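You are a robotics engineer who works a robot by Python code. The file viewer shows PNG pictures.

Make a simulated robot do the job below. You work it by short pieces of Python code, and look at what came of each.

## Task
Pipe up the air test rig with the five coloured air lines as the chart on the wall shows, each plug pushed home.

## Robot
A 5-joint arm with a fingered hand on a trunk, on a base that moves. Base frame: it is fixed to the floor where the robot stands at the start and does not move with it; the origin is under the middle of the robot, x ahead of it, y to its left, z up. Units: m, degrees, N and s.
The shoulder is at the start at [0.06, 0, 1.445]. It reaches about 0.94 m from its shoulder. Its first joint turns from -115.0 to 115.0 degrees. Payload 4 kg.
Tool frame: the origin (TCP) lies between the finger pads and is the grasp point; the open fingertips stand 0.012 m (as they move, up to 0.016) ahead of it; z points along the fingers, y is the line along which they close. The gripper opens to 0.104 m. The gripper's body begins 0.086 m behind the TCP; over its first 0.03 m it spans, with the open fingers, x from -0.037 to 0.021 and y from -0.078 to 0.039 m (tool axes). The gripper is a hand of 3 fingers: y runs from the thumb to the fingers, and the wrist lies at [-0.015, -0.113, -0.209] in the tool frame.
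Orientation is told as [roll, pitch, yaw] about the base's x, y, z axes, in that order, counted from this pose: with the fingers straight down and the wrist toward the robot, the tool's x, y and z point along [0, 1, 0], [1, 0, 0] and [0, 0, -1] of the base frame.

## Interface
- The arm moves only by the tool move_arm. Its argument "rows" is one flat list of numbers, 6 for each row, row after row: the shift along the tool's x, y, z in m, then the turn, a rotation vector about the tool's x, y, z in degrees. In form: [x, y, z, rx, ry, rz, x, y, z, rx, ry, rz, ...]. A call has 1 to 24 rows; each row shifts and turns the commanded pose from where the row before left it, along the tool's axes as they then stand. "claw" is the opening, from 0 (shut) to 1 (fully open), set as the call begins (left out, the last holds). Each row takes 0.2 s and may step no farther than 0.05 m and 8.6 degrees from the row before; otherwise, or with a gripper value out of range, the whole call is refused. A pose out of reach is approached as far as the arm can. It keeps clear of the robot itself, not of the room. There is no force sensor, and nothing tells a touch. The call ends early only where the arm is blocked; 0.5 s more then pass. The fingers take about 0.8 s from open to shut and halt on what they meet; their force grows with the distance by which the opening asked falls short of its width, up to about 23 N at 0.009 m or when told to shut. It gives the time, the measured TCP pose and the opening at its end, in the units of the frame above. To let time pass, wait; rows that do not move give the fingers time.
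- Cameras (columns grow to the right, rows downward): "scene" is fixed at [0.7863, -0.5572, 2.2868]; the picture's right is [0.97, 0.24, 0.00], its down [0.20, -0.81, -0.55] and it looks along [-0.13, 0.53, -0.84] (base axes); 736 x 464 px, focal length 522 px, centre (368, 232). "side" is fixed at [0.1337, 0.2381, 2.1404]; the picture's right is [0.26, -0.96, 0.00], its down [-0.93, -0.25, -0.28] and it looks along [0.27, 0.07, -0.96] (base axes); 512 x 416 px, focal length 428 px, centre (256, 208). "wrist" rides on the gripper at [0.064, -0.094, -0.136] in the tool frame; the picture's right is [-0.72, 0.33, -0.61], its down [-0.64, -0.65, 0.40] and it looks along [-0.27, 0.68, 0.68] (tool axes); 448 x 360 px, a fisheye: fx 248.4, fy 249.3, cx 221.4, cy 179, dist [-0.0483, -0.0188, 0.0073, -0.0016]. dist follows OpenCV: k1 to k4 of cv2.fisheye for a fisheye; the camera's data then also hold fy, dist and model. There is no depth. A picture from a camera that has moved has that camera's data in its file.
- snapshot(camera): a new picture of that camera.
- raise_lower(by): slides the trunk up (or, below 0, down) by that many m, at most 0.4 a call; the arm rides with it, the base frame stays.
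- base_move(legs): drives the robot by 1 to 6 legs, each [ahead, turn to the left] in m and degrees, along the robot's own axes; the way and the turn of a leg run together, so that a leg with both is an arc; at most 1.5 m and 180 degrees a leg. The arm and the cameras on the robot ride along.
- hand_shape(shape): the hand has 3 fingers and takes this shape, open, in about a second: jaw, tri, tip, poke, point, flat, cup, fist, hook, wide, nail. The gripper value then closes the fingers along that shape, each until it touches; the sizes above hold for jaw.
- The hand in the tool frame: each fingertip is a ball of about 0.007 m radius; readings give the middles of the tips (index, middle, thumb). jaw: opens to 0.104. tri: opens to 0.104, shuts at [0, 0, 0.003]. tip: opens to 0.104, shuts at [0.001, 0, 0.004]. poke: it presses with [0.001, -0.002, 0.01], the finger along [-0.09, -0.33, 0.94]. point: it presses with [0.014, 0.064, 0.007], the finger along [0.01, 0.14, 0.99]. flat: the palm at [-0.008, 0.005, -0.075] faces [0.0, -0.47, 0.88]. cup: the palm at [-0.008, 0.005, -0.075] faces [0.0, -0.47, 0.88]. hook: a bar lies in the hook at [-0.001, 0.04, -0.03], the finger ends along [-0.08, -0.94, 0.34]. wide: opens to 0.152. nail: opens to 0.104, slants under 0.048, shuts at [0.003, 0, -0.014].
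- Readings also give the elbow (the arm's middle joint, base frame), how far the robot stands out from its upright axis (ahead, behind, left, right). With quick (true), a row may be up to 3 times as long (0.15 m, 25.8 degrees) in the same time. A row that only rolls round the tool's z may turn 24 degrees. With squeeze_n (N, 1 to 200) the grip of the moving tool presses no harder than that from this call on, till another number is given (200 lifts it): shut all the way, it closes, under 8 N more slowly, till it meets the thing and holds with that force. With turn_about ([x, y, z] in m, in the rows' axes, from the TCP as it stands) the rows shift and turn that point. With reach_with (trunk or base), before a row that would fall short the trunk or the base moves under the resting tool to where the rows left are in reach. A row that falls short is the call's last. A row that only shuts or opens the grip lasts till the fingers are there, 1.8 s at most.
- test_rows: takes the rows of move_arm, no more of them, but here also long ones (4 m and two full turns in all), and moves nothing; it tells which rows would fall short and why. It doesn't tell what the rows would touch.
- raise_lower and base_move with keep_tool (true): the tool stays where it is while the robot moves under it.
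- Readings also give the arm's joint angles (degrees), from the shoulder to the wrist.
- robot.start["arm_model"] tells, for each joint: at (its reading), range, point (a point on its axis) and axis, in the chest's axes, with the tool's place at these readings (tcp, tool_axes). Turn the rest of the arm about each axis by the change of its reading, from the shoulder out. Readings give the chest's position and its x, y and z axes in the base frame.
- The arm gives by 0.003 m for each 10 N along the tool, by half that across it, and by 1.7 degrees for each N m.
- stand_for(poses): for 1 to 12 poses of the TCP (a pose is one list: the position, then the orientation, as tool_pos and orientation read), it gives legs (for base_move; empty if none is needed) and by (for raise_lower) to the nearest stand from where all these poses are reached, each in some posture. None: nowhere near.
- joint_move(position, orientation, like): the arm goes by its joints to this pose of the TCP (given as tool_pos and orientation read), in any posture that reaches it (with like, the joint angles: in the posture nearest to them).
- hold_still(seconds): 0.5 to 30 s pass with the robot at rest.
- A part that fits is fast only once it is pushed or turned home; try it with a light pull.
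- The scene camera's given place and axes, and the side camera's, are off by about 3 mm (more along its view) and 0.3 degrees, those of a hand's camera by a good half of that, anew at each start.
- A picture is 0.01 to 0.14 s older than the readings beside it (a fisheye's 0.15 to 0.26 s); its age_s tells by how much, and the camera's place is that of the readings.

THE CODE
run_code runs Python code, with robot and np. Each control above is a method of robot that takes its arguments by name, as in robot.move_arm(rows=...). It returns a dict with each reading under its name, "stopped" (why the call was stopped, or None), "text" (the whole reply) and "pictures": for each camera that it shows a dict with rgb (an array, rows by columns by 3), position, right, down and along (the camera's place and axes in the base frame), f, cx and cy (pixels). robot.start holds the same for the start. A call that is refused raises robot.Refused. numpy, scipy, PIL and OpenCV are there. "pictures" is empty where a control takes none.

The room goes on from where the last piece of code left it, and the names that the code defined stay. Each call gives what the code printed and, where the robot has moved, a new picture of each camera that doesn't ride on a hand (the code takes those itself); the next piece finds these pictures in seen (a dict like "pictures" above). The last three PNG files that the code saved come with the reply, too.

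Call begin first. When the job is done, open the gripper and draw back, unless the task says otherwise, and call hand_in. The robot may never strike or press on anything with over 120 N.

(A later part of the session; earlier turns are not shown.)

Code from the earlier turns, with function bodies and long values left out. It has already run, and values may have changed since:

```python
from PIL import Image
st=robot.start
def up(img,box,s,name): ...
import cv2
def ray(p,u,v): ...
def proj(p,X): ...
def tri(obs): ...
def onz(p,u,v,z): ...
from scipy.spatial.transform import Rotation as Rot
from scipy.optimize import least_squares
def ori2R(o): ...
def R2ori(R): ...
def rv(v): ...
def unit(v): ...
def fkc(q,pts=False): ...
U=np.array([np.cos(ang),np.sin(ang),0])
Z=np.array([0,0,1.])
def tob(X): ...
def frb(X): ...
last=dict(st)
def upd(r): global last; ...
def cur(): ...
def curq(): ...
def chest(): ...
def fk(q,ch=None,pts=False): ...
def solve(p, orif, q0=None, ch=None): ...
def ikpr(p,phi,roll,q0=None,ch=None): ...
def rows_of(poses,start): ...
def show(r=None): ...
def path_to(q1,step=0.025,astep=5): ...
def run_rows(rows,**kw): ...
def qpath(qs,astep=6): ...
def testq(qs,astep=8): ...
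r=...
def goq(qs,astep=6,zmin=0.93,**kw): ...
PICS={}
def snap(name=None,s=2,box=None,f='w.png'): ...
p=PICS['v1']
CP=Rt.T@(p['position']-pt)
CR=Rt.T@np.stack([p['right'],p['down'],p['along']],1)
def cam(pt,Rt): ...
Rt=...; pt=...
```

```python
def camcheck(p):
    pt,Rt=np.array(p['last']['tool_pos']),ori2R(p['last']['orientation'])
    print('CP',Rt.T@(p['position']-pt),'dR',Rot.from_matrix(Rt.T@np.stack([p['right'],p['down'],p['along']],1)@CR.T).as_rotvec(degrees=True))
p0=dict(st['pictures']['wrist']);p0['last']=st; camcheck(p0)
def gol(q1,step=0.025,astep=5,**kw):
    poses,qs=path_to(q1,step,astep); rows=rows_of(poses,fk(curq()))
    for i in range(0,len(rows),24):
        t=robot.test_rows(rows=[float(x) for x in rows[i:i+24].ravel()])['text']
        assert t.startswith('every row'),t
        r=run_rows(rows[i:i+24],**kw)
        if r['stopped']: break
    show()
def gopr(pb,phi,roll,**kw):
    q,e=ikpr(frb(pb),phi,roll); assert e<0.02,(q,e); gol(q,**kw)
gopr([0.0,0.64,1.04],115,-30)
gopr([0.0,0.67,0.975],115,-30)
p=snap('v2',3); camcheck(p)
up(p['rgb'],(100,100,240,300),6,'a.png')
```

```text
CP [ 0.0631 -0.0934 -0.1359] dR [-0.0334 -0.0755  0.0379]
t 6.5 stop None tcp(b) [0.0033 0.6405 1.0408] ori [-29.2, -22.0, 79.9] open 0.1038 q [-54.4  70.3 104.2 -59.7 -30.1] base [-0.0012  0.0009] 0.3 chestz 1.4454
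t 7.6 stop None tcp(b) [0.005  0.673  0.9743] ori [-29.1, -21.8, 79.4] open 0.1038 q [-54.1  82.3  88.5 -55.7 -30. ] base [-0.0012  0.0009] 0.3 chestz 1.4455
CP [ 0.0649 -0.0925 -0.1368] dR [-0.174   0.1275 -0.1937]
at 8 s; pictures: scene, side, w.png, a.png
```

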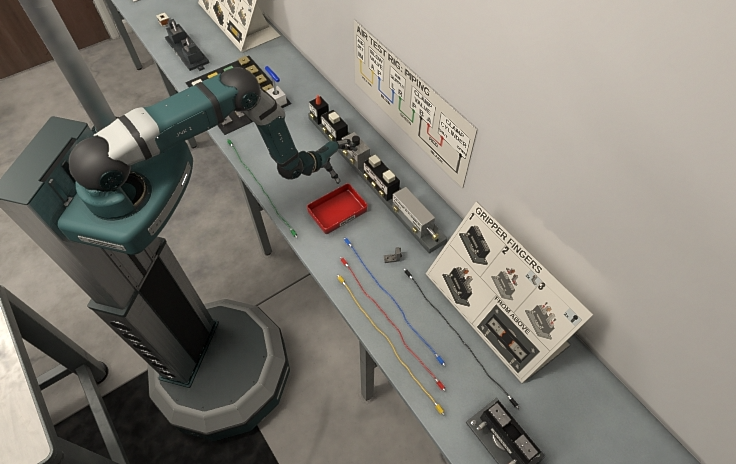

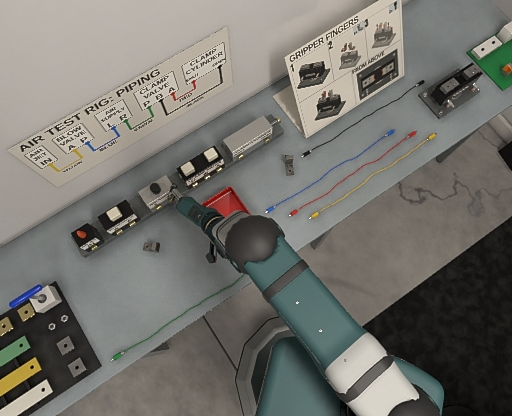

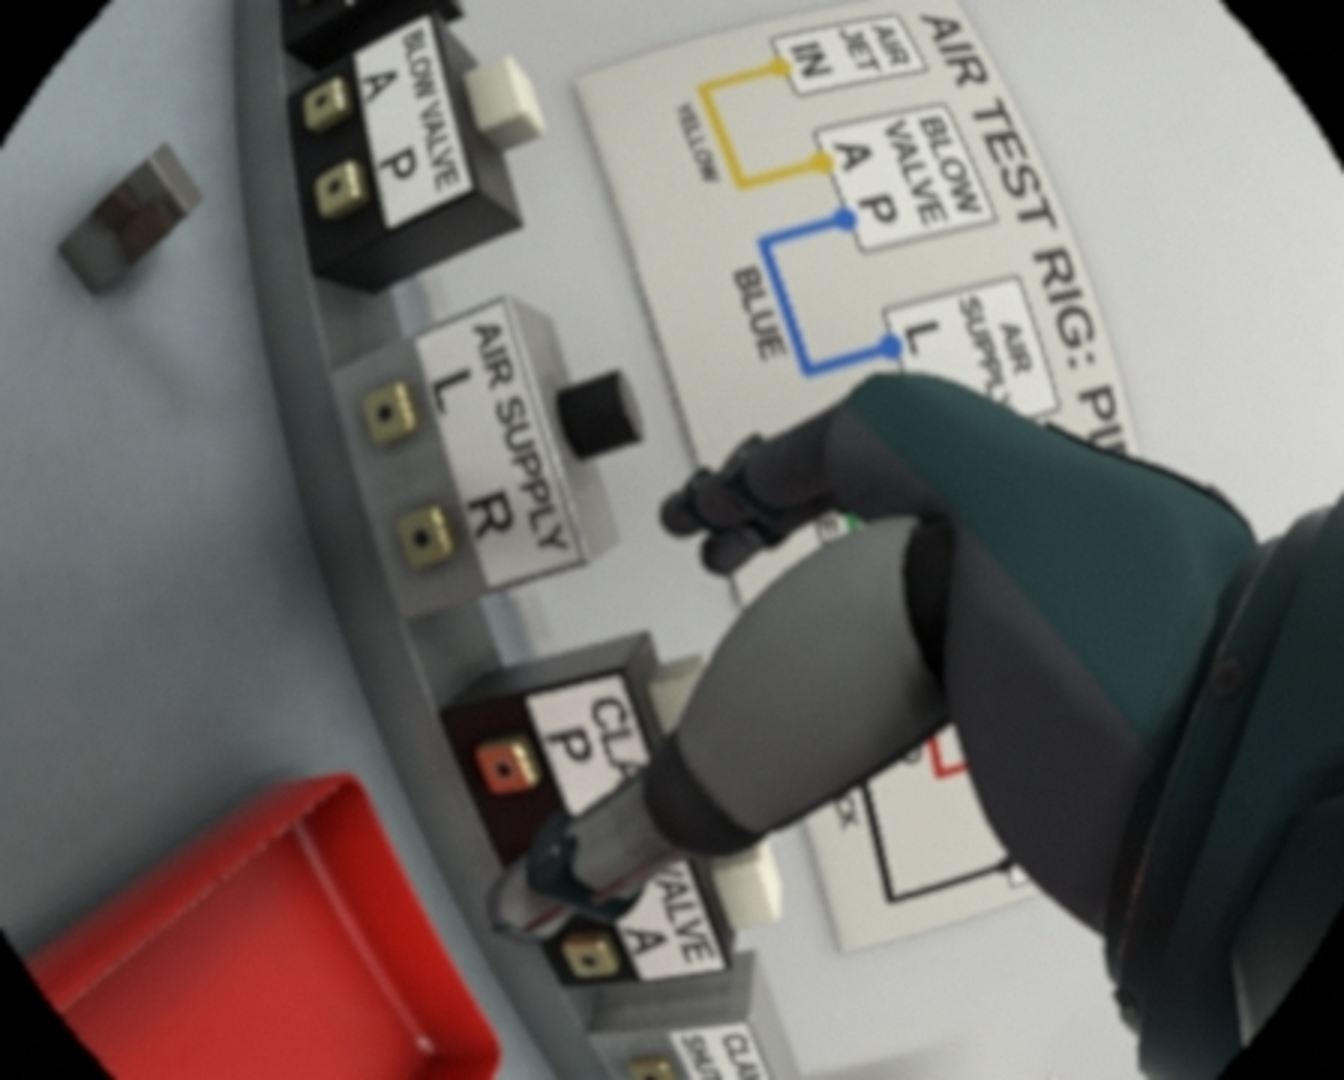

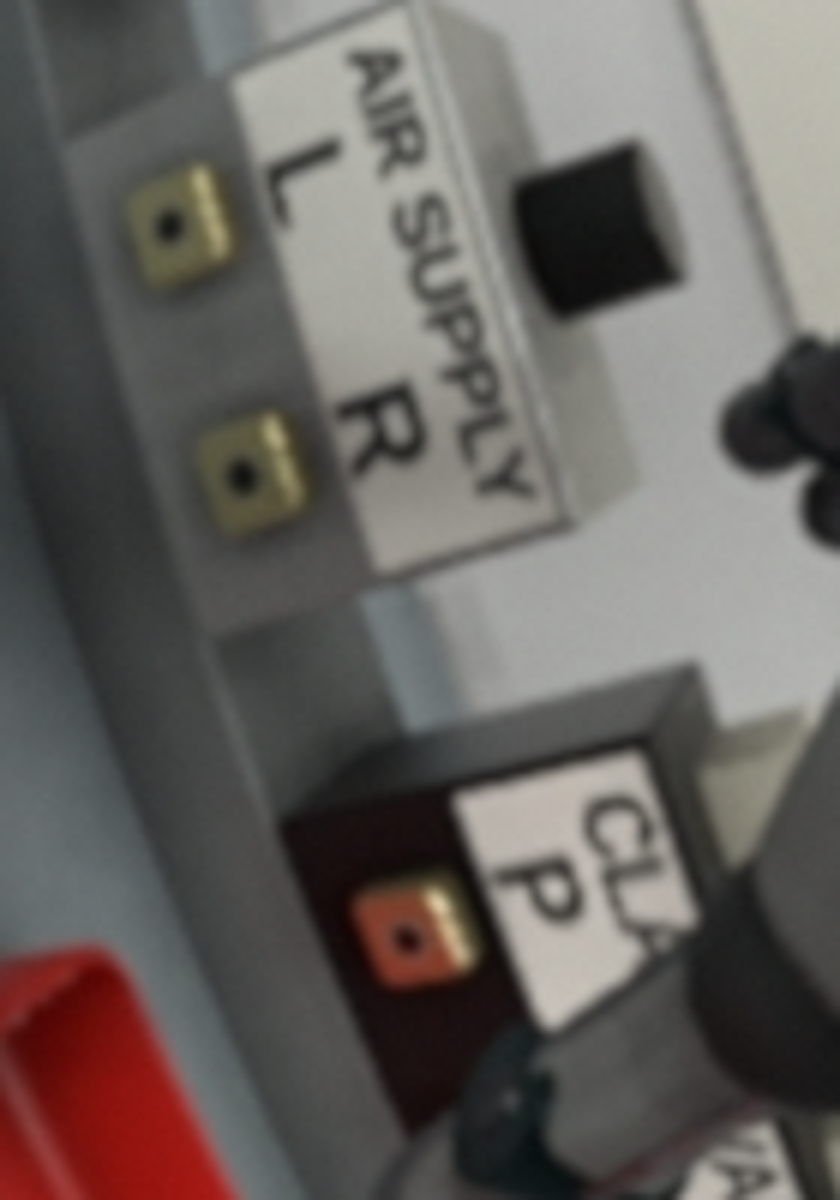

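```python
gopr([0.12,0.65,1.0],115,-30)
p=snap('v3',3,f=None); camcheck(p)
gopr([0.28,0.65,1.0],112,-30)
p=snap('v4',3,f='a.png'); camcheck(p)
gopr([0.25,0.52,0.98],143,0)
gopr([0.25,0.52,0.91],143,0)
p=snap('v5',3); camcheck(p)
```

```text
t 8.9 stop None tcp(b) [0.1207 0.6526 1.0007] ori [-28.5, -21.8, 68.4] open 0.1038 q [-43.3  77.3  95.9 -58.1 -29.6] base [-0.0012  0.0009] 0.3 chestz 1.4454
CP [ 0.0638 -0.094  -0.1344] dR [-0.1363 -0.1423 -0.049 ]
t 11.3 stop None tcp(b) [0.2848 0.6528 1.0002] ori [-31.0, -24.7, 55.2] open 0.1038 q [-29.   80.8  87.2 -56.4 -30.3] base [-0.0012  0.0009] 0.3 chestz 1.4454
CP [ 0.0643 -0.0917 -0.135 ] dR [-0.0084  0.1086 -0.1379]
t 13.8 stop None tcp(b) [0.252  0.5219 0.9796] ori [0.3, 0.4, 24.9] open 0.1038 q [-25.   67.9 105.2 -29.9   0.3] base [-0.0012  0.0009] 0.3 chestz 1.4454
t 14.7 stop None tcp(b) [0.2512 0.5233 0.9098] ori [0.2, 0.4, 25.0] open 0.1038 q [-25.   79.6  95.3 -31.6   0.2] base [-0.0012  0.0009] 0.3 chestz 1.4455
CP [ 0.0631 -0.093  -0.1358] dR [-0.0859 -0.0083  0.1037]
at 15 s; pictures: scene, side, a.png, w.png
```

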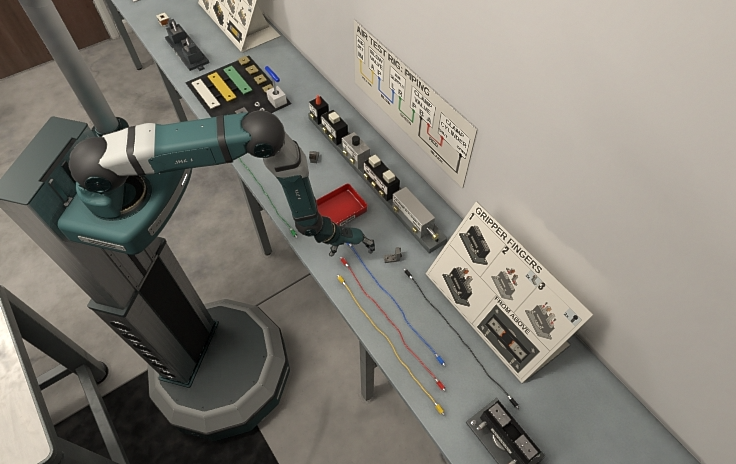

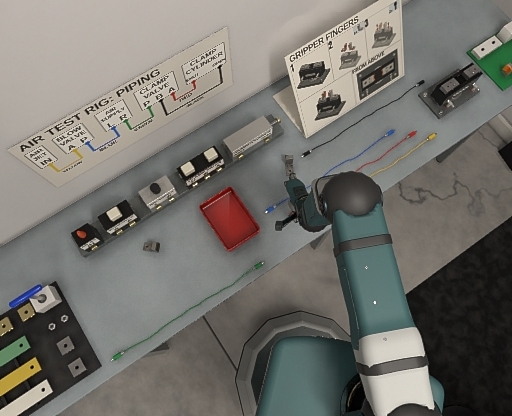

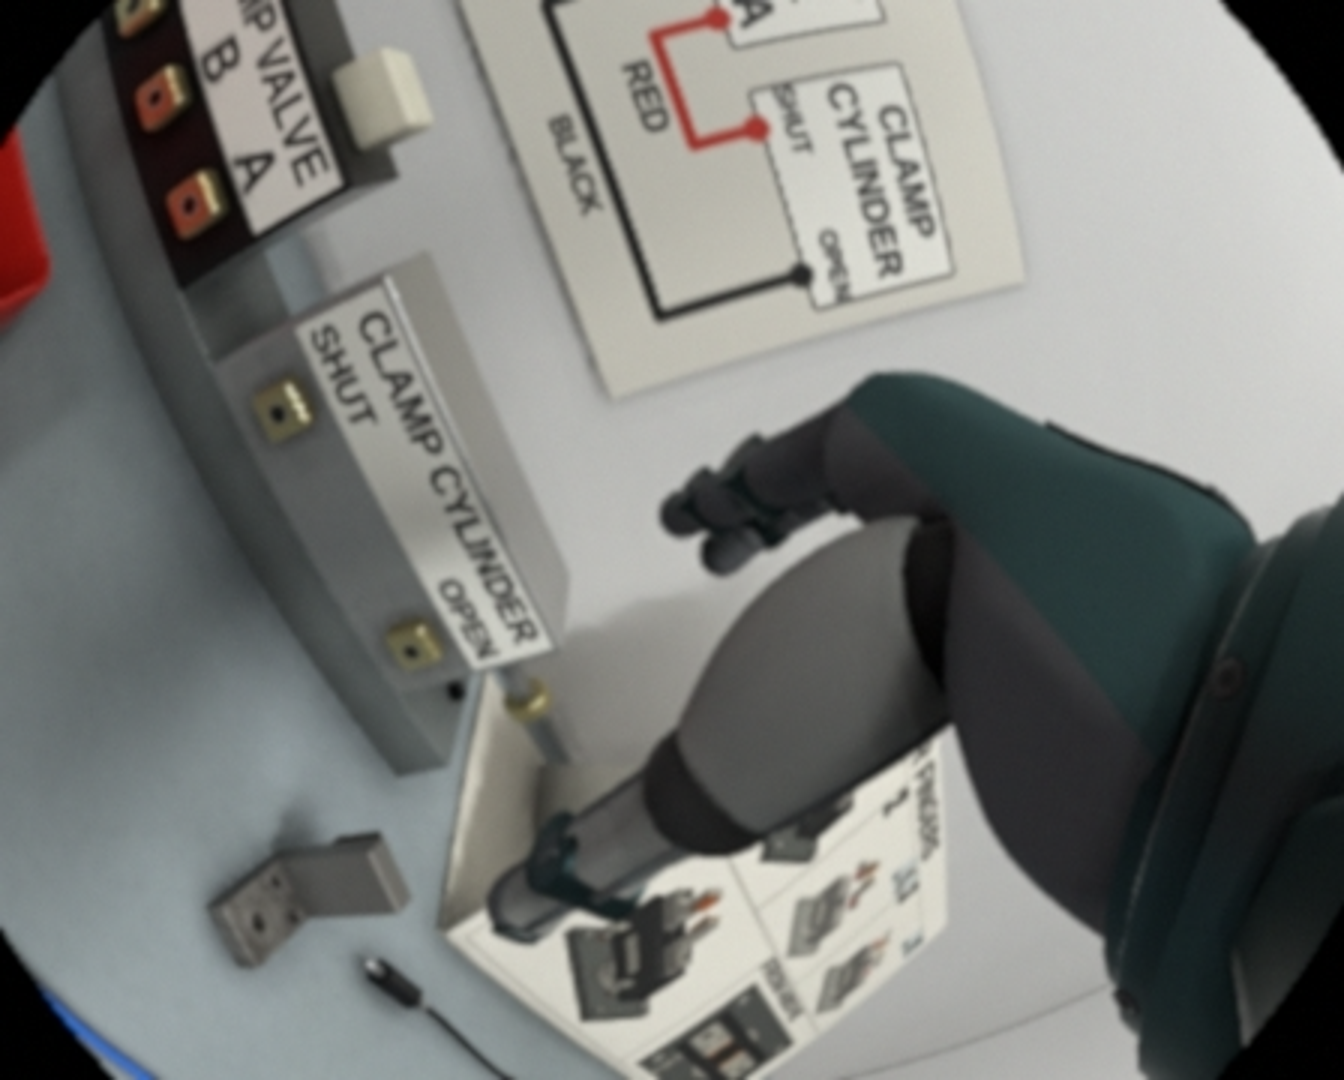

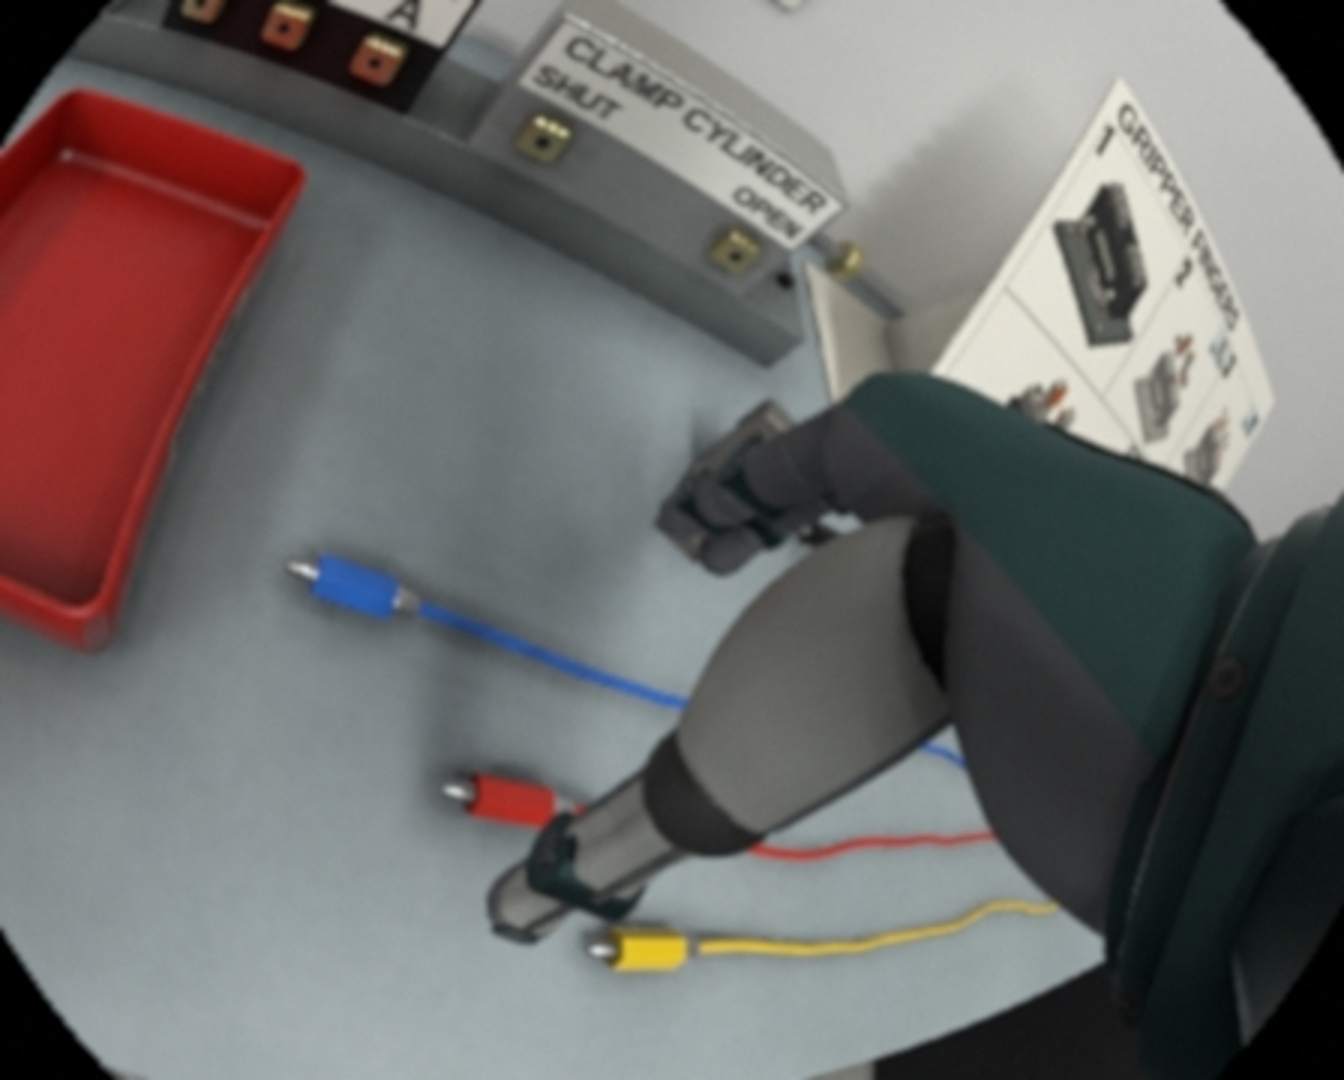

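```python
def snapn(name=None,n=4):
    ps=[robot.snapshot(camera='wrist')['pictures']['wrist'] for i in range(n)]
    p=dict(ps[-1]); p['rgb']=np.mean([x['rgb'].astype(float) for x in ps],0).round().astype(np.uint8); p['last']=dict(last)
    p['spread']=np.ptp([x['position'] for x in ps],axis=0)
    if name: PICS[name]=p
    return p
p=snapn('v5'); print(p['spread'])
gopr([0.25,0.54,0.885],143,0)
p=snapn('v6'); camcheck(p)
up(PICS['v5']['rgb'],(85,170,225,335),7,'a.png')
up(p['rgb'],(0,0,448,360),3,'w.png')
```

```text
[0. 0. 0.]
t 15.5 stop None tcp(b) [0.2526 0.5439 0.8847] ori [-0.1, -0.1, 26.1] open 0.1038 q [-25.9  84.5  87.6 -29.4  -0.3] base [-0.0012  0.0009] 0.3 chestz 1.4454
CP [ 0.0627 -0.0941 -0.1349] dR [-0.1123 -0.0268 -0.0627]
at 16 s; pictures: scene, side, a.png, w.png
```

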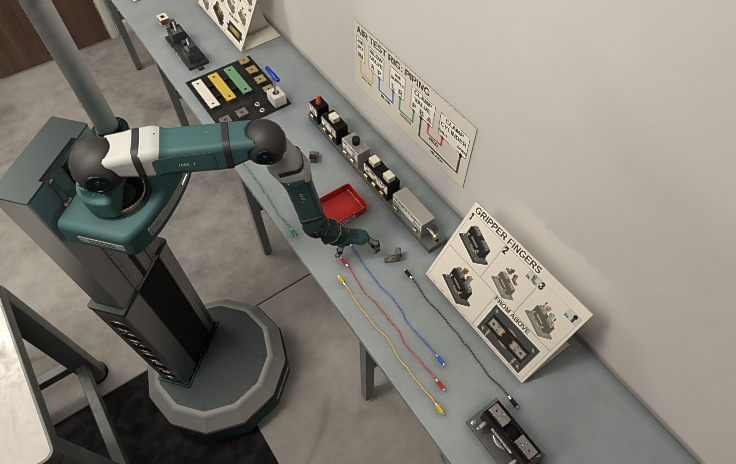

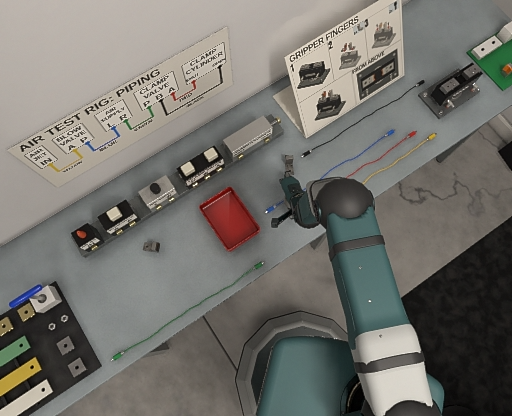

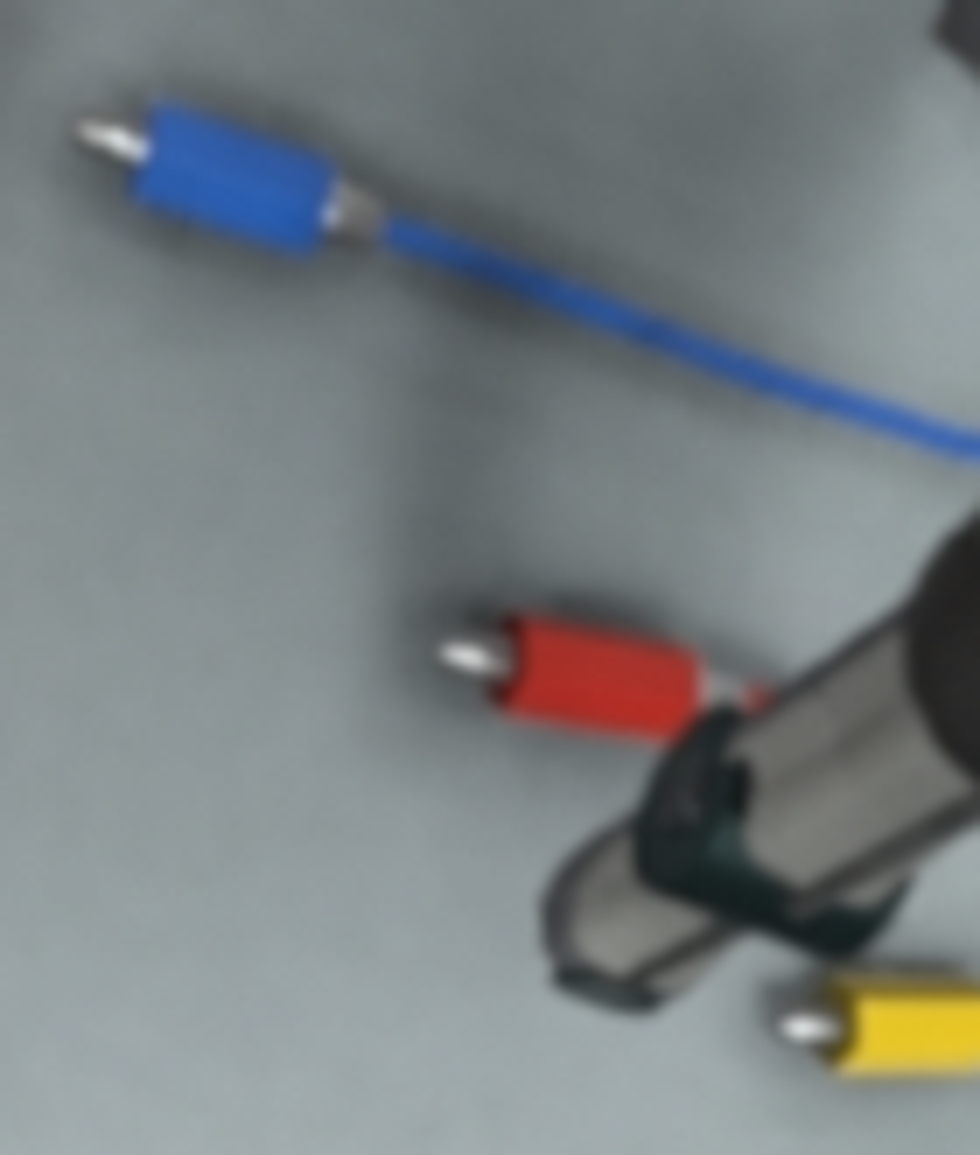

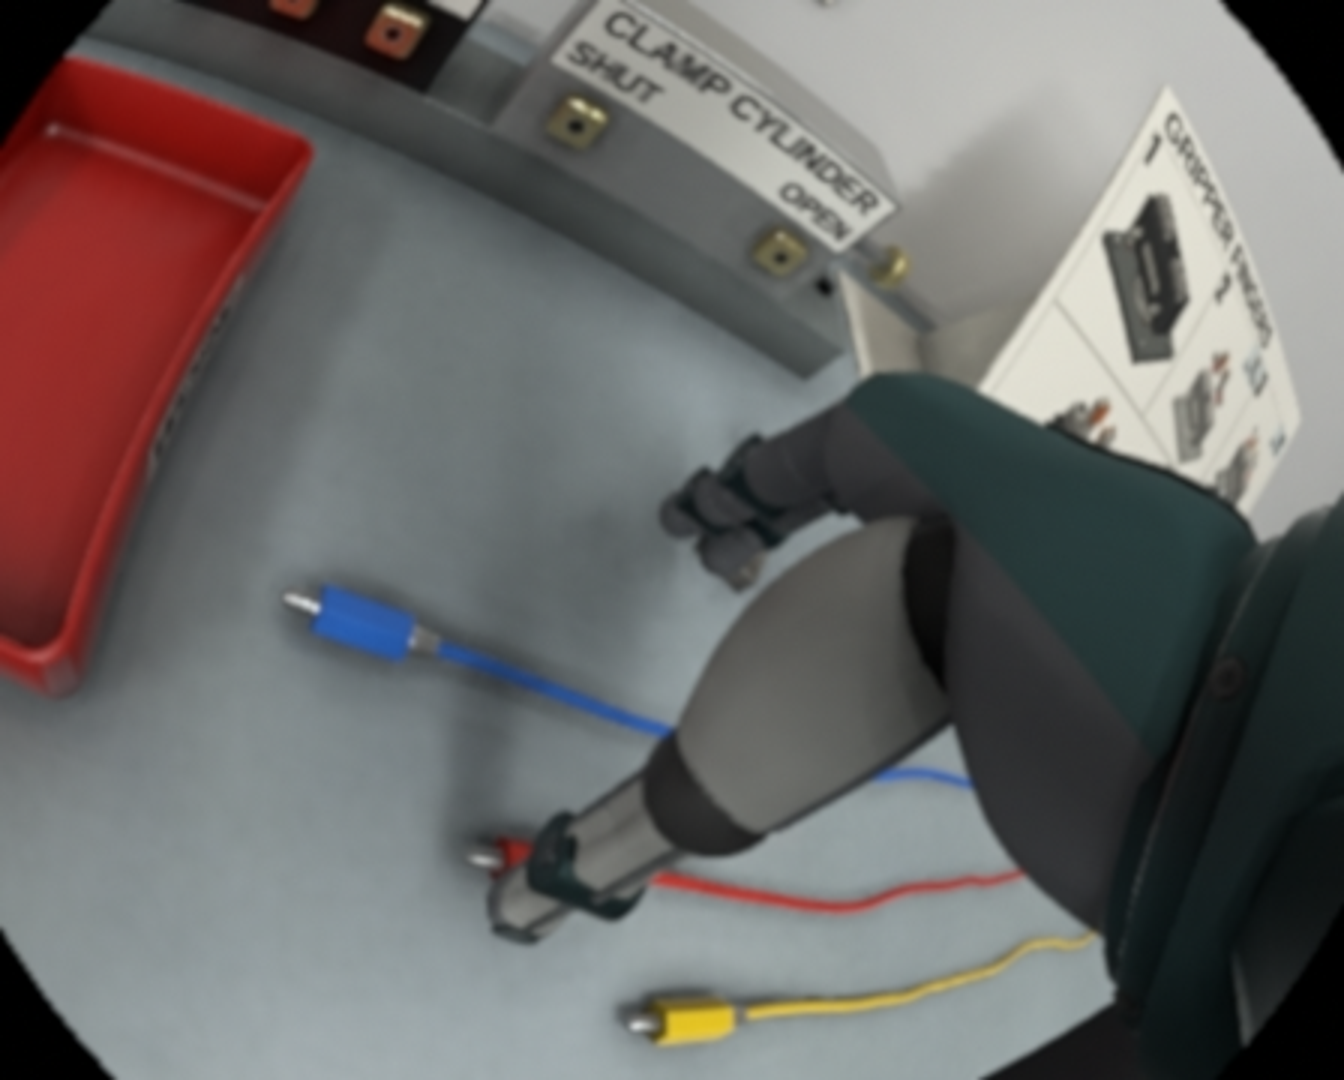

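```python
from scipy import ndimage as ndi
def rect(p,o,e1,e2,w,h,res):
    a=np.arange(-w/2,w/2+res/2,res); b=np.arange(h/2,-h/2-res/2,-res); A,Bb=np.meshgrid(a,b)
    X=o+A[...,None]*e1+Bb[...,None]*e2; uv=proj(p,X).astype(np.float32)
    return cv2.remap(p['rgb'].astype(np.float32),uv[...,0],uv[...,1],cv2.INTER_CUBIC).clip(0,255),A,Bb
PORTS=frb([[u,0.734,0.912] for u in(-.306,-.224,-.18,-.09,-.046,.037,.081,.125,.203,.303)])
def sheet(ims,cols,name):
    h,w=ims[0].shape[:2]; n=len(ims); rows=-(-n//cols); S=np.zeros((rows*(h+2),cols*(w+2),3),np.uint8)
    for i,im in enumerate(ims): S[(i//cols)*(h+2):(i//cols)*(h+2)+h,(i%cols)*(w+2):(i%cols)*(w+2)+w]=im
    Image.fromarray(S).save(name)
ims=[]
for v in ['v1','v2','v3','v4','v5','v6']:
    for P in PORTS:
        ims.append(rect(PICS[v],P,U,Z,0.05,0.05,0.0004)[0])
sheet(ims,10,'a.png')
```

```text
at 16 s; pictures: a.png
```

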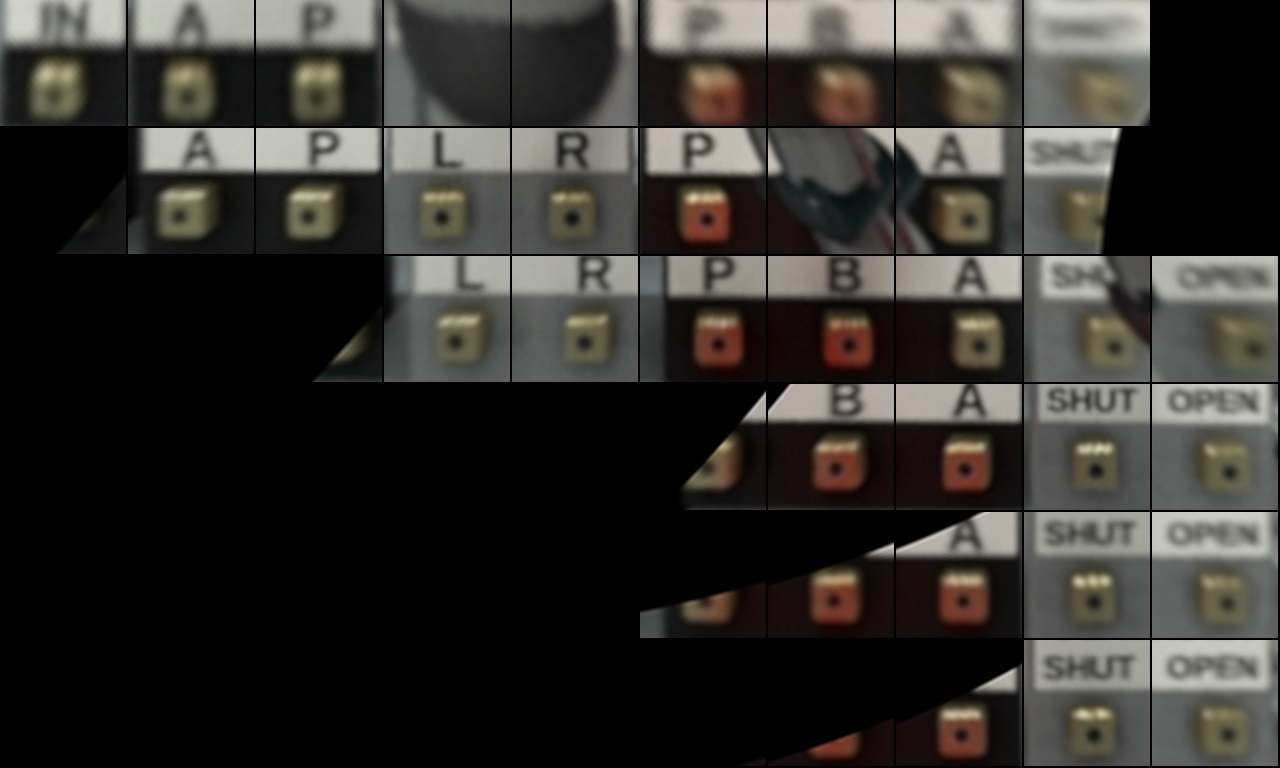

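```python
def hole(p,P,win=0.008,res=0.0002):
    im,A,Bb=rect(p,P,U,Z,0.04,0.04,res)
    g=np.log(im[...,0]+25)
    # dark spot inside a brass ring: the ring's darkest sector minus the centre
    gs=ndi.gaussian_filter(g,0.0007/res)
    ring=np.min([ndi.shift(gs,(0.0046/res*np.sin(a),0.0046/res*np.cos(a)),order=1,mode='nearest') for a in np.arange(12)*np.pi/6],0)
    sc=ring-gs; sc[np.hypot(A,Bb)>win]=-9
    i,j=np.unravel_index(sc.argmax(),sc.shape)
    m=np.hypot(A-A[i,j],Bb-Bb[i,j])<0.0038
    g=im[...,0]; a=A[m]-A[i,j]; b=Bb[m]-Bb[i,j]; y=g[m]
    f=lambda x:x[2]-x[3]*np.exp(-((a-x[0])**2+(b-x[1])**2)/(2*x[4]**2))-y
    s=least_squares(f,[0,0,y.max(),y.max()-y.min(),0.002],x_scale=[1e-3,1e-3,10,10,1e-3])
    X=P+(A[i,j]+s.x[0])*U+(Bb[i,j]+s.x[1])*Z
    return proj(p,X),X,float(sc[i,j])
OBS=[]
vis={'v1':[0,1,2],'v2':[1,2,3,4,5,7],'v3':[3,4,5,6,7,8],'v4':[6,7,8,9],'v5':[6,7,8,9],'v6':[7,8,9]}
for v,ks in vis.items():
    for k in ks:
        uv,X,sc=hole(PICS[v],PORTS[k]+0.004*U-0.011*Z); OBS.append((v,k,uv)); print(v,k,uv,tob(X),round(sc,2))
for k in range(10):
    o=[(PICS[v],*uv) for v,kk,uv in OBS if kk==k]
    if len(o)>1: X,e=tri(o); print(k,tob(X),e)
```

```text
v1 0 [137.1771 163.2098] [-0.3096  0.734   0.8986] 0.2
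v1 1 [165.4218 201.2824] [-0.2253  0.734   0.898 ] 0.3
v1 2 [181.6149 221.8894] [-0.1809  0.734   0.8977] 0.27
v2 1 [106.5991  33.1584] [-0.2286  0.734   0.9019] 0.4
v2 2 [111.0509  61.8255] [-0.1843  0.734   0.9017] 0.57
v2 3 [127.8187 137.3085] [-0.092   0.734   0.9012] 0.78
v2 4 [139.9884 179.1227] [-0.0471  0.734   0.901 ] 0.79
v2 5 [167.4489 256.1639] [0.0386 0.734  0.9006] 0.69
v2 7 [195.8747 320.0488] [0.1291 0.734  0.9002] 0.55
v3 3 [81.7432 46.0993] [-0.0866  0.734   0.9028] 0.56
v3 4 [89.5972 78.0348] [-0.0421  0.734   0.9024] 0.67
v3 5 [112.5009 147.9588] [0.0432 0.734  0.9018] 0.68
v3 6 [127.8455 185.8226] [0.0883 0.734  0.9015] 0.65
v3 7 [143.9919 221.3361] [0.1334 0.734  0.9011] 0.65
v3 8 [172.048  274.9047] [0.2141 0.734  0.9006] 0.51
v4 6 [51.2384 32.1805] [0.0829 0.734  0.9033] 0.65
v4 7 [62.6176 67.9945] [0.1274 0.734  0.903 ] 0.71
v4 8 [ 92.132 137.602] [0.2068 0.734  0.9024] 0.8
v4 9 [136.5477 216.9128] [0.309  0.734  0.9017] 0.61
v5 6 [94.0124  8.9422] [0.0821 0.734  0.9016] 0.56
v5 7 [124.4445  20.5855] [0.1267 0.734  0.9014] 0.61
v5 8 [180.3974  47.0902] [0.2059 0.734  0.9011] 0.65
v5 9 [244.7935  85.0616] [0.3081 0.734  0.9005] 0.45
v6 7 [130.4685  10.8412] [0.126  0.734  0.8991] 0.7
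v6 8 [191.554   41.6822] [0.2058 0.734  0.8991] 0.74
v6 9 [259.8183  85.5491] [0.3082 0.734  0.8992] 0.53
1 [-0.2239  0.7273  0.9045] [0.0008, 0.0008]
2 [-0.1804  0.7269  0.9046] [0.0008, 0.0008]
3 [-0.0955  0.7498  0.8929] [0.0001, 0.0001]
4 [-0.0474  0.7481  0.8936] [0.0001, 0.0001]
5 [0.0431 0.7465 0.894 ] [0.0001, 0.0001]
6 [0.0861 0.724  0.9081] [0.0005, 0.0015, 0.0015]
7 [0.128  0.7299 0.9033] [0.002, 0.0038, 0.002, 0.0009, 0.0024]
8 [0.2042 0.7214 0.9079] [0.001, 0.0022, 0.0006, 0.0027]
9 [0.3158 0.7462 0.8937] [0.001, 0.0007, 0.0005]
at 16 s; pictures: none, as the robot has not moved
```

```python
gopr([0.25,0.54,0.95],143,0)
for pb,phi,roll in [([0.36,0.57,0.93],118,-45),([0.36,0.55,0.92],118,-45),([0.34,0.56,0.92],125,-60)]:
    q,e=ikpr(frb(pb),phi,roll); pt,Rt,J=fk(q,pts=True); c=cam(pt,Rt)
    print(q,e,'cam',tob(c['position']),'wrist',tob(J[3]),'thumb',tob(pt+Rt@[0,-.06,0]),'fing',tob(pt+Rt@[0,.074,0]))
    print(proj(c,frb([[0.292,0.458,0.856],[0.248,0.5,0.856]])).round().tolist())
up(PICS['v6']['rgb'],(200,322,260,360),16,'a.png')
up(PICS['v6']['rgb'],(90,188,150,226),16,'b.png')
```

```text
t 16.6 stop None tcp(b) [0.2518 0.5427 0.9468] ori [0.0, 0.3, 26.1] open 0.1038 q [-25.9  74.   97.2 -28.1  -0.1] base [-0.0012  0.0009] 0.3 chestz 1.4454
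[-20.3491  88.1961  83.955  -54.1511 -45.    ] 3.0531133177191805e-14 cam [0.2372 0.4492 0.9708] wrist [0.2541 0.4102 1.0719] thumb [0.3662 0.5117 0.917 ] fing [0.3523 0.6418 0.946 ]
[[-7.0, 278.0], [-7.0, 145.0]]
[-19.4158  89.2604  85.6203 -56.8807 -45.    ] 7.771561172376096e-14 cam [0.2352 0.4312 0.9608] wrist [0.2515 0.392  1.0619] thumb [0.3653 0.4917 0.907 ] fing [0.3535 0.622  0.936 ]
[[19.0, 257.0], [25.0, 124.0]]
[-22.3884  86.6681  86.0829 -47.751  -60.    ] 1.1102230246251565e-14 cam [0.2326 0.4291 0.9716] wrist [0.2394 0.4147 1.0801] thumb [0.3571 0.5025 0.9211] fing [0.3189 0.6309 0.9187]
[[19.0, 220.0], [59.0, 108.0]]
at 17 s; pictures: scene, side, a.png, b.png
```

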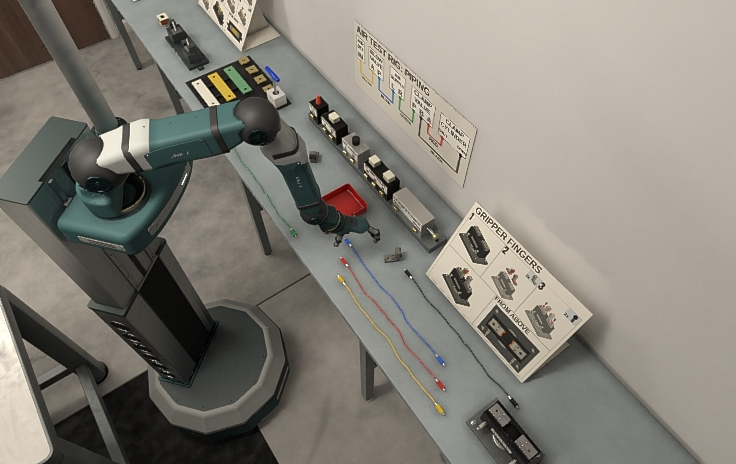

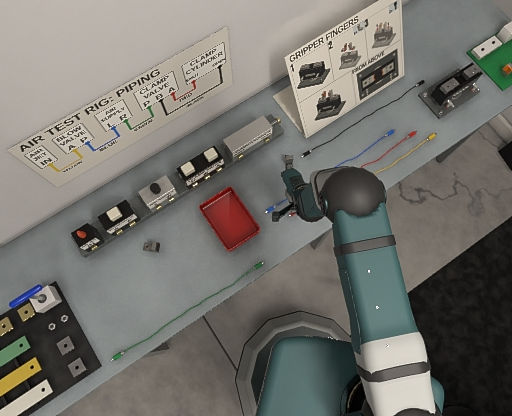

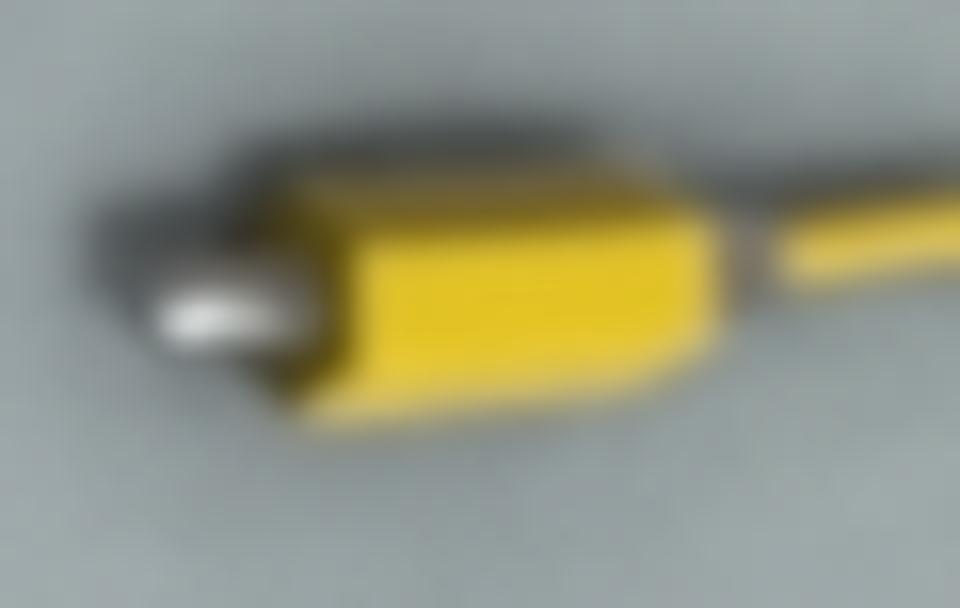

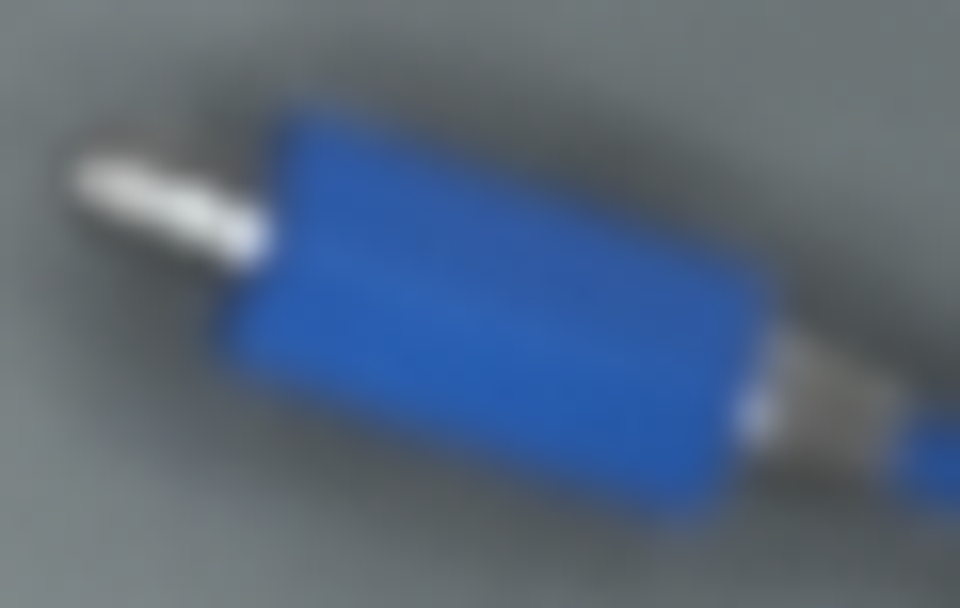

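```python
CP=np.array([0.0636,-0.0937,-0.1356])
D=[]
for i in range(10):
    upd(robot.move_arm(rows=[0,0.004,-0.004,0,0,0, 0,-0.004,0.004,0,0,0]))
    robot.hold_still(seconds=0.5)
    p=snap(f=None); pt,Rt=cur(); M=np.stack([p['right'],p['down'],p['along']],1)
    Rc=M@CR.T
    uv,X,sc=hole(p,frb([0.206,0.73,0.904]))
    D.append(np.r_[tob(pt)*1e3,tob(p['position']-Rc@CP)*1e3,tob(fk(curq())[0])*1e3,last['orientation'],R2ori(Rc),uv])
D=np.array(D); np.set_printoptions(precision=2,linewidth=200); print(D); print(D.mean(0)); print(D.std(0)); np.set_printoptions(precision=4)
```

```text
[[251.48 544.02 947.3  251.96 543.6  948.29 250.28 541.11 949.92   0.     0.3   26.1   -0.02   0.26  26.13 164.35  78.6 ]
 [251.29 543.46 947.2  252.25 542.77 947.96 250.05 540.7  949.76   0.     0.3   26.1   -0.01   0.22  26.09 164.6   78.27]
 [251.82 542.07 947.6  252.37 542.58 948.92 250.7  539.8  950.13   0.     0.3   26.1   -0.12   0.19  26.03 163.55  78.02]
 [251.81 541.93 948.8  252.53 542.83 948.6  249.65 539.53 949.97   0.     0.3   26.1   -0.09   0.18  26.09 164.35  78.25]
 [251.59 541.88 948.7  252.12 542.83 948.48 249.69 539.99 950.19   0.     0.3   26.1   -0.07   0.18  26.1  164.75  78.25]
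 [251.72 541.73 948.7  252.44 542.78 948.28 249.39 539.15 949.23   0.     0.3   26.1   -0.08   0.18  26.09 164.55  78.09]
 [251.87 542.64 949.1  252.62 543.48 948.78 249.72 540.28 950.15   0.     0.3   26.1   -0.07   0.18  26.1  164.22  78.59]
 [251.52 542.74 949.   252.36 543.02 948.08 249.19 538.86 949.05   0.     0.3   26.1   -0.07   0.18  26.1  164.61  78.18]
 [252.79 543.56 949.3  251.88 543.88 949.77 250.11 540.81 949.71   0.     0.3   26.1   -0.18   0.09  26.05 163.68  78.58]
 [252.5  543.44 949.3  252.4  544.49 948.69 249.82 540.3  949.56   0.     0.3   26.1   -0.06   0.17  26.03 164.35  78.59]]
[251.84 542.75 948.5  252.29 543.22 948.59 249.86 540.05 949.77   0.     0.3   26.1   -0.08   0.18  26.08 164.3   78.34]
[0.44 0.79 0.77 0.23 0.58 0.49 0.42 0.69 0.37 0.   0.   0.   0.05 0.04 0.03 0.38 0.21]
at 29 s; pictures: scene, side
```

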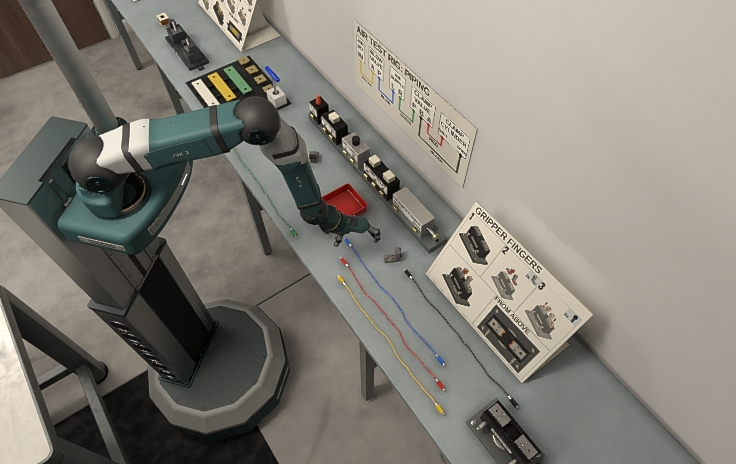

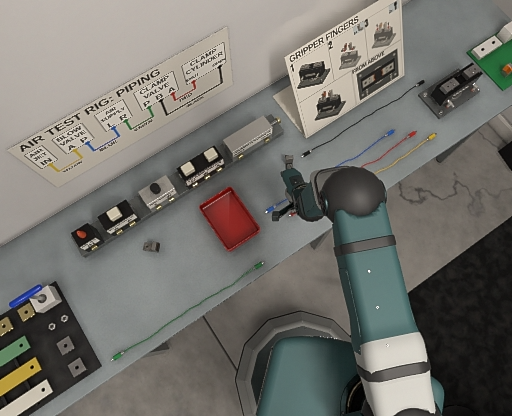

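```python
def corr(p,dm=None,dv=None):
    d=dict(p); M=np.stack([p['right'],p['down'],p['along']],1); pos=np.array(p['position'],float)
    if dm is not None: pos=pos+M@dm[:3]; M=M@rv(dm[3:6])
    if dv is not None: pos=pos+dv[:3]; M=rv(dv[3:6])@M
    d['position']=pos; d['right'],d['down'],d['along']=M.T; return d
def bundle(OBS,sp=0.001,sr=0.1):
    vs=sorted(set(o[0] for o in OBS))
    def ports(x): return frb(np.stack([x[:10],x[10]+x[11]*x[:10],x[12]+0*x[:10]],1))
    def f(x):
        P=ports(x); dm=x[13:19]; r=[dm[:3]/0.002,dm[3:]/0.2,(x[:10]-tob(PORTS)[:,0])/0.02]
        cs={v:corr(PICS[v],dm,x[19+6*i:25+6*i]) for i,v in enumerate(vs)}
        r.append((x[19:].reshape(-1,6)/np.array([sp]*3+[sr]*3)).ravel())
        for v,k,uv in OBS: r.append((proj(cs[v],P[k])-uv)/0.25)
        return np.concatenate(r)
    x0=np.r_[tob(PORTS)[:,0],0.728,0,0.904,np.zeros(6+6*len(vs))]
    s=least_squares(f,x0,x_scale='jac'); x=s.x; sd=np.sqrt(np.diag(np.linalg.inv(s.jac.T@s.jac)))
    print('u',x[:10],np.diff(x[:10]));print('n,slope,z',x[10:13],sd[10:13]);print('mount',x[13:19],sd[13:19]);print(x[19:].reshape(-1,6));print('px rms',np.std(s.fun[-2*len(OBS):])*0.25)
    return ports(x),x[13:19]
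PORTS,DM=bundle(OBS)
gopr([0.2,0.5,1.06],143,0)
gopr([0.0,0.52,1.06],143,0)
upd(robot.base_move(legs=[[0.135,0],[0,-40.4]])); print(last['text'])
```

```text
u [-0.3099 -0.2264 -0.1824 -0.0908 -0.0464  0.0379  0.0823  0.1264  0.2047  0.3047] [0.0835 0.044  0.0916 0.0443 0.0843 0.0444 0.0441 0.0783 0.1   ]
n,slope,z [ 0.7306 -0.0026  0.905 ] [0.0025 0.0035 0.0018]
mount [ 0.0011 -0.0008 -0.0008  0.3107 -0.0278 -0.0704] [0.0015 0.0013 0.0015 0.1472 0.1335 0.1062]
[[ 0.0002  0.0004  0.0006  0.0442 -0.0347  0.0051]
 [ 0.0015 -0.0011  0.0006 -0.0116 -0.054  -0.0826]
 [-0.0019  0.002  -0.0006  0.0165  0.0428  0.1678]
 [-0.0002 -0.0005 -0.0009 -0.0494  0.0115  0.0083]
 [-0.0003 -0.0007 -0.0006 -0.0489  0.0109 -0.0011]
 [ 0.0006 -0.0002  0.0009  0.0653  0.0108 -0.0574]]
px rms 0.057902673308867496
t 30.9 stop None tcp(b) [0.2013 0.5029 1.0596] ori [0.2, 0.3, 29.3] open 0.1038 q [-29.5  53.3 120.1 -30.3   0.2] base [-0.0012  0.0009] 0.3 chestz 1.4454
t 33.8 stop None tcp(b) [0.0025 0.5245 1.0578] ori [0.1, 0.0, 53.3] open 0.1038 q [-53.3  53.7 120.1 -31.   -0.1] base [-0.0012  0.0009] 0.3 chestz 1.4454
time: 37.1
tool_pos: [0.6551, 0.0836, 1.0569]
orientation: [0.0, 0.0, 12.2]
opening: 0.1038
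shape: jaw
fingertips: [[0.0058, 0.0582, 0.0026], [-0.011, 0.0591, 0.0036], [0.0, -0.0592, 0.0021]]
joint angles: [-53.3, 53.4, 0.0, 120.9, 0.0, -31.5, 0.1]
elbow: [0.4715, 0.0225, 1.6169]
trunk travel left (down, up): [-0.958, 0.032]
robot x, y, heading: [0.1389, 0.0023, -41.0]
stands out: [0.397, 0.286, 0.464, 0.326]
chest position: [0.1434, 0.007, 1.4462]
chest axes: [[0.756, -0.6546, 0.0003], [0.6546, 0.756, -0.0065], [0.004, 0.0051, 1.0]]
at 37 s; pictures: scene, side
```

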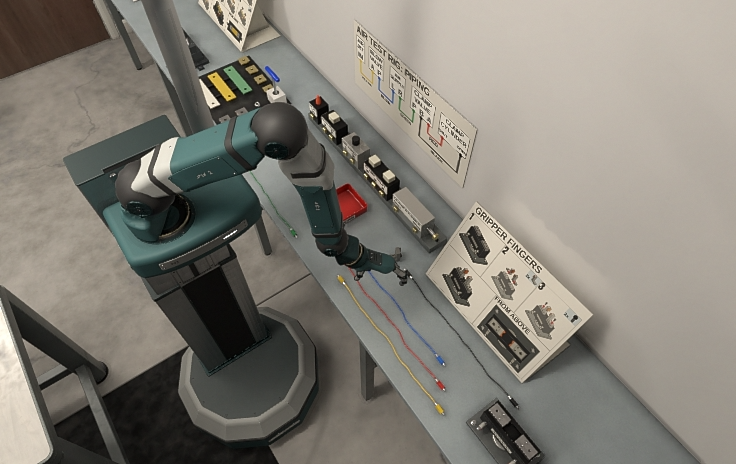

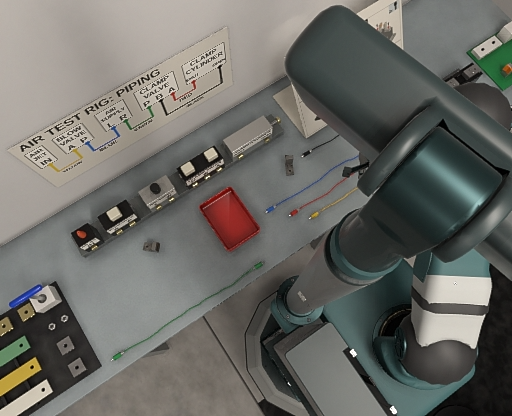

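```python
def chest():
    C=np.array(last['chest axes']).T
    h=0.5*(np.degrees(np.arctan2(C[1,0],C[0,0]))+last['robot x, y, heading'][2]); C=rv([0,0,h])
    p,R=fkc(curq()); return np.array(last['tool_pos'])-C@p,C
gopr([0.17,0.52,1.12],143,0)
upd(robot.raise_lower(by=-0.1)); show()
ims=[]
def claw(c,n=2,**kw):
    r=upd(robot.move_arm(rows=[0.]*6*n,claw=float(c),**kw)); return r
for c in [0.4,0.3,0.2,0.125,0.0]:
    claw(c); robot.hold_still(seconds=0.5); upd(robot.hold_still(seconds=0.5)); print(c,last['opening'],last['fingertips'])
    p=snapn('jaw%.2f'%c,2)
    if c in(0.3,0.125,0.0): ims.append(np.array(Image.fromarray(p['rgb'][110:300,150:360]).resize((630,570),Image.BICUBIC)))
for sh in ['nail','tri','tip']:
    upd(robot.hand_shape(shape=sh))
    for c in [0.3,0.125]:
        claw(c); upd(robot.hold_still(seconds=0.8)); print(sh,c,last['opening'],last['fingertips'])
    p=snapn(sh,2); ims.append(np.array(Image.fromarray(p['rgb'][110:300,150:360]).resize((630,570),Image.BICUBIC)))
upd(robot.hand_shape(shape='jaw'))
sheet(ims,3,'a.png')
```

```text
t 40.6 stop None tcp(b) [0.1742 0.5142 1.1225] ori [-0.3, 0.3, 46.6] open 0.1038 q [-87.1  39.2 136.9 -33.2  -0.4] base [0.1043 0.0918] -40.9 chestz 1.4462
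t 42.4 stop None tcp(b) [0.1735 0.515  1.0226] ori [-0.3, 0.3, 46.6] open 0.1038 q [-87.1  39.5 136.8 -33.3  -0.4] base [0.1043 0.0918] -40.9 chestz 1.3473
0.4 0.0404 [[0.0061, 0.0283, 0.0041], [-0.0116, 0.0284, 0.0039], [-0.0004, -0.0279, 0.0024]]
0.3 0.0317 [[0.006, 0.0223, 0.0043], [-0.0111, 0.0235, 0.0037], [-0.0001, -0.024, 0.003]]
0.2 0.0204 [[0.0055, 0.0173, 0.0049], [-0.0106, 0.0173, 0.0041], [-0.0003, -0.0181, 0.0031]]
0.125 0.0119 [[0.0054, 0.0145, 0.0036], [-0.0109, 0.0139, 0.0042], [-0.0005, -0.0139, 0.0027]]
0.0 0.0001 [[0.0057, 0.0026, 0.0038], [-0.0109, 0.0009, 0.0018], [-0.0011, -0.0011, 0.0006]]
nail 0.3 0.0323 [[0.0024, 0.0228, -0.0144], [-0.0088, -0.0037, -0.0474], [0.0024, -0.0237, -0.0156]]
nail 0.125 0.0137 [[0.0027, 0.0145, -0.0142], [-0.0088, -0.0037, -0.0474], [0.0021, -0.0141, -0.0144]]
tri 0.3 0.0297 [[0.0082, 0.0221, 0.0037], [-0.0095, 0.0226, 0.0042], [-0.0002, -0.0241, 0.0029]]
tri 0.125 0.0147 [[0.0091, 0.013, 0.0043], [-0.0087, 0.0137, 0.0041], [0.0007, -0.0142, 0.0024]]
tip 0.3 0.0308 [[-0.0003, 0.0224, 0.0035], [-0.0092, -0.004, -0.0473], [0.0006, -0.0228, 0.0027]]
tip 0.125 0.0121 [[0.0009, 0.0136, 0.0033], [-0.0087, -0.0039, -0.0472], [0.0001, -0.0135, 0.003]]
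at 74 s; pictures: scene, side, a.png
```

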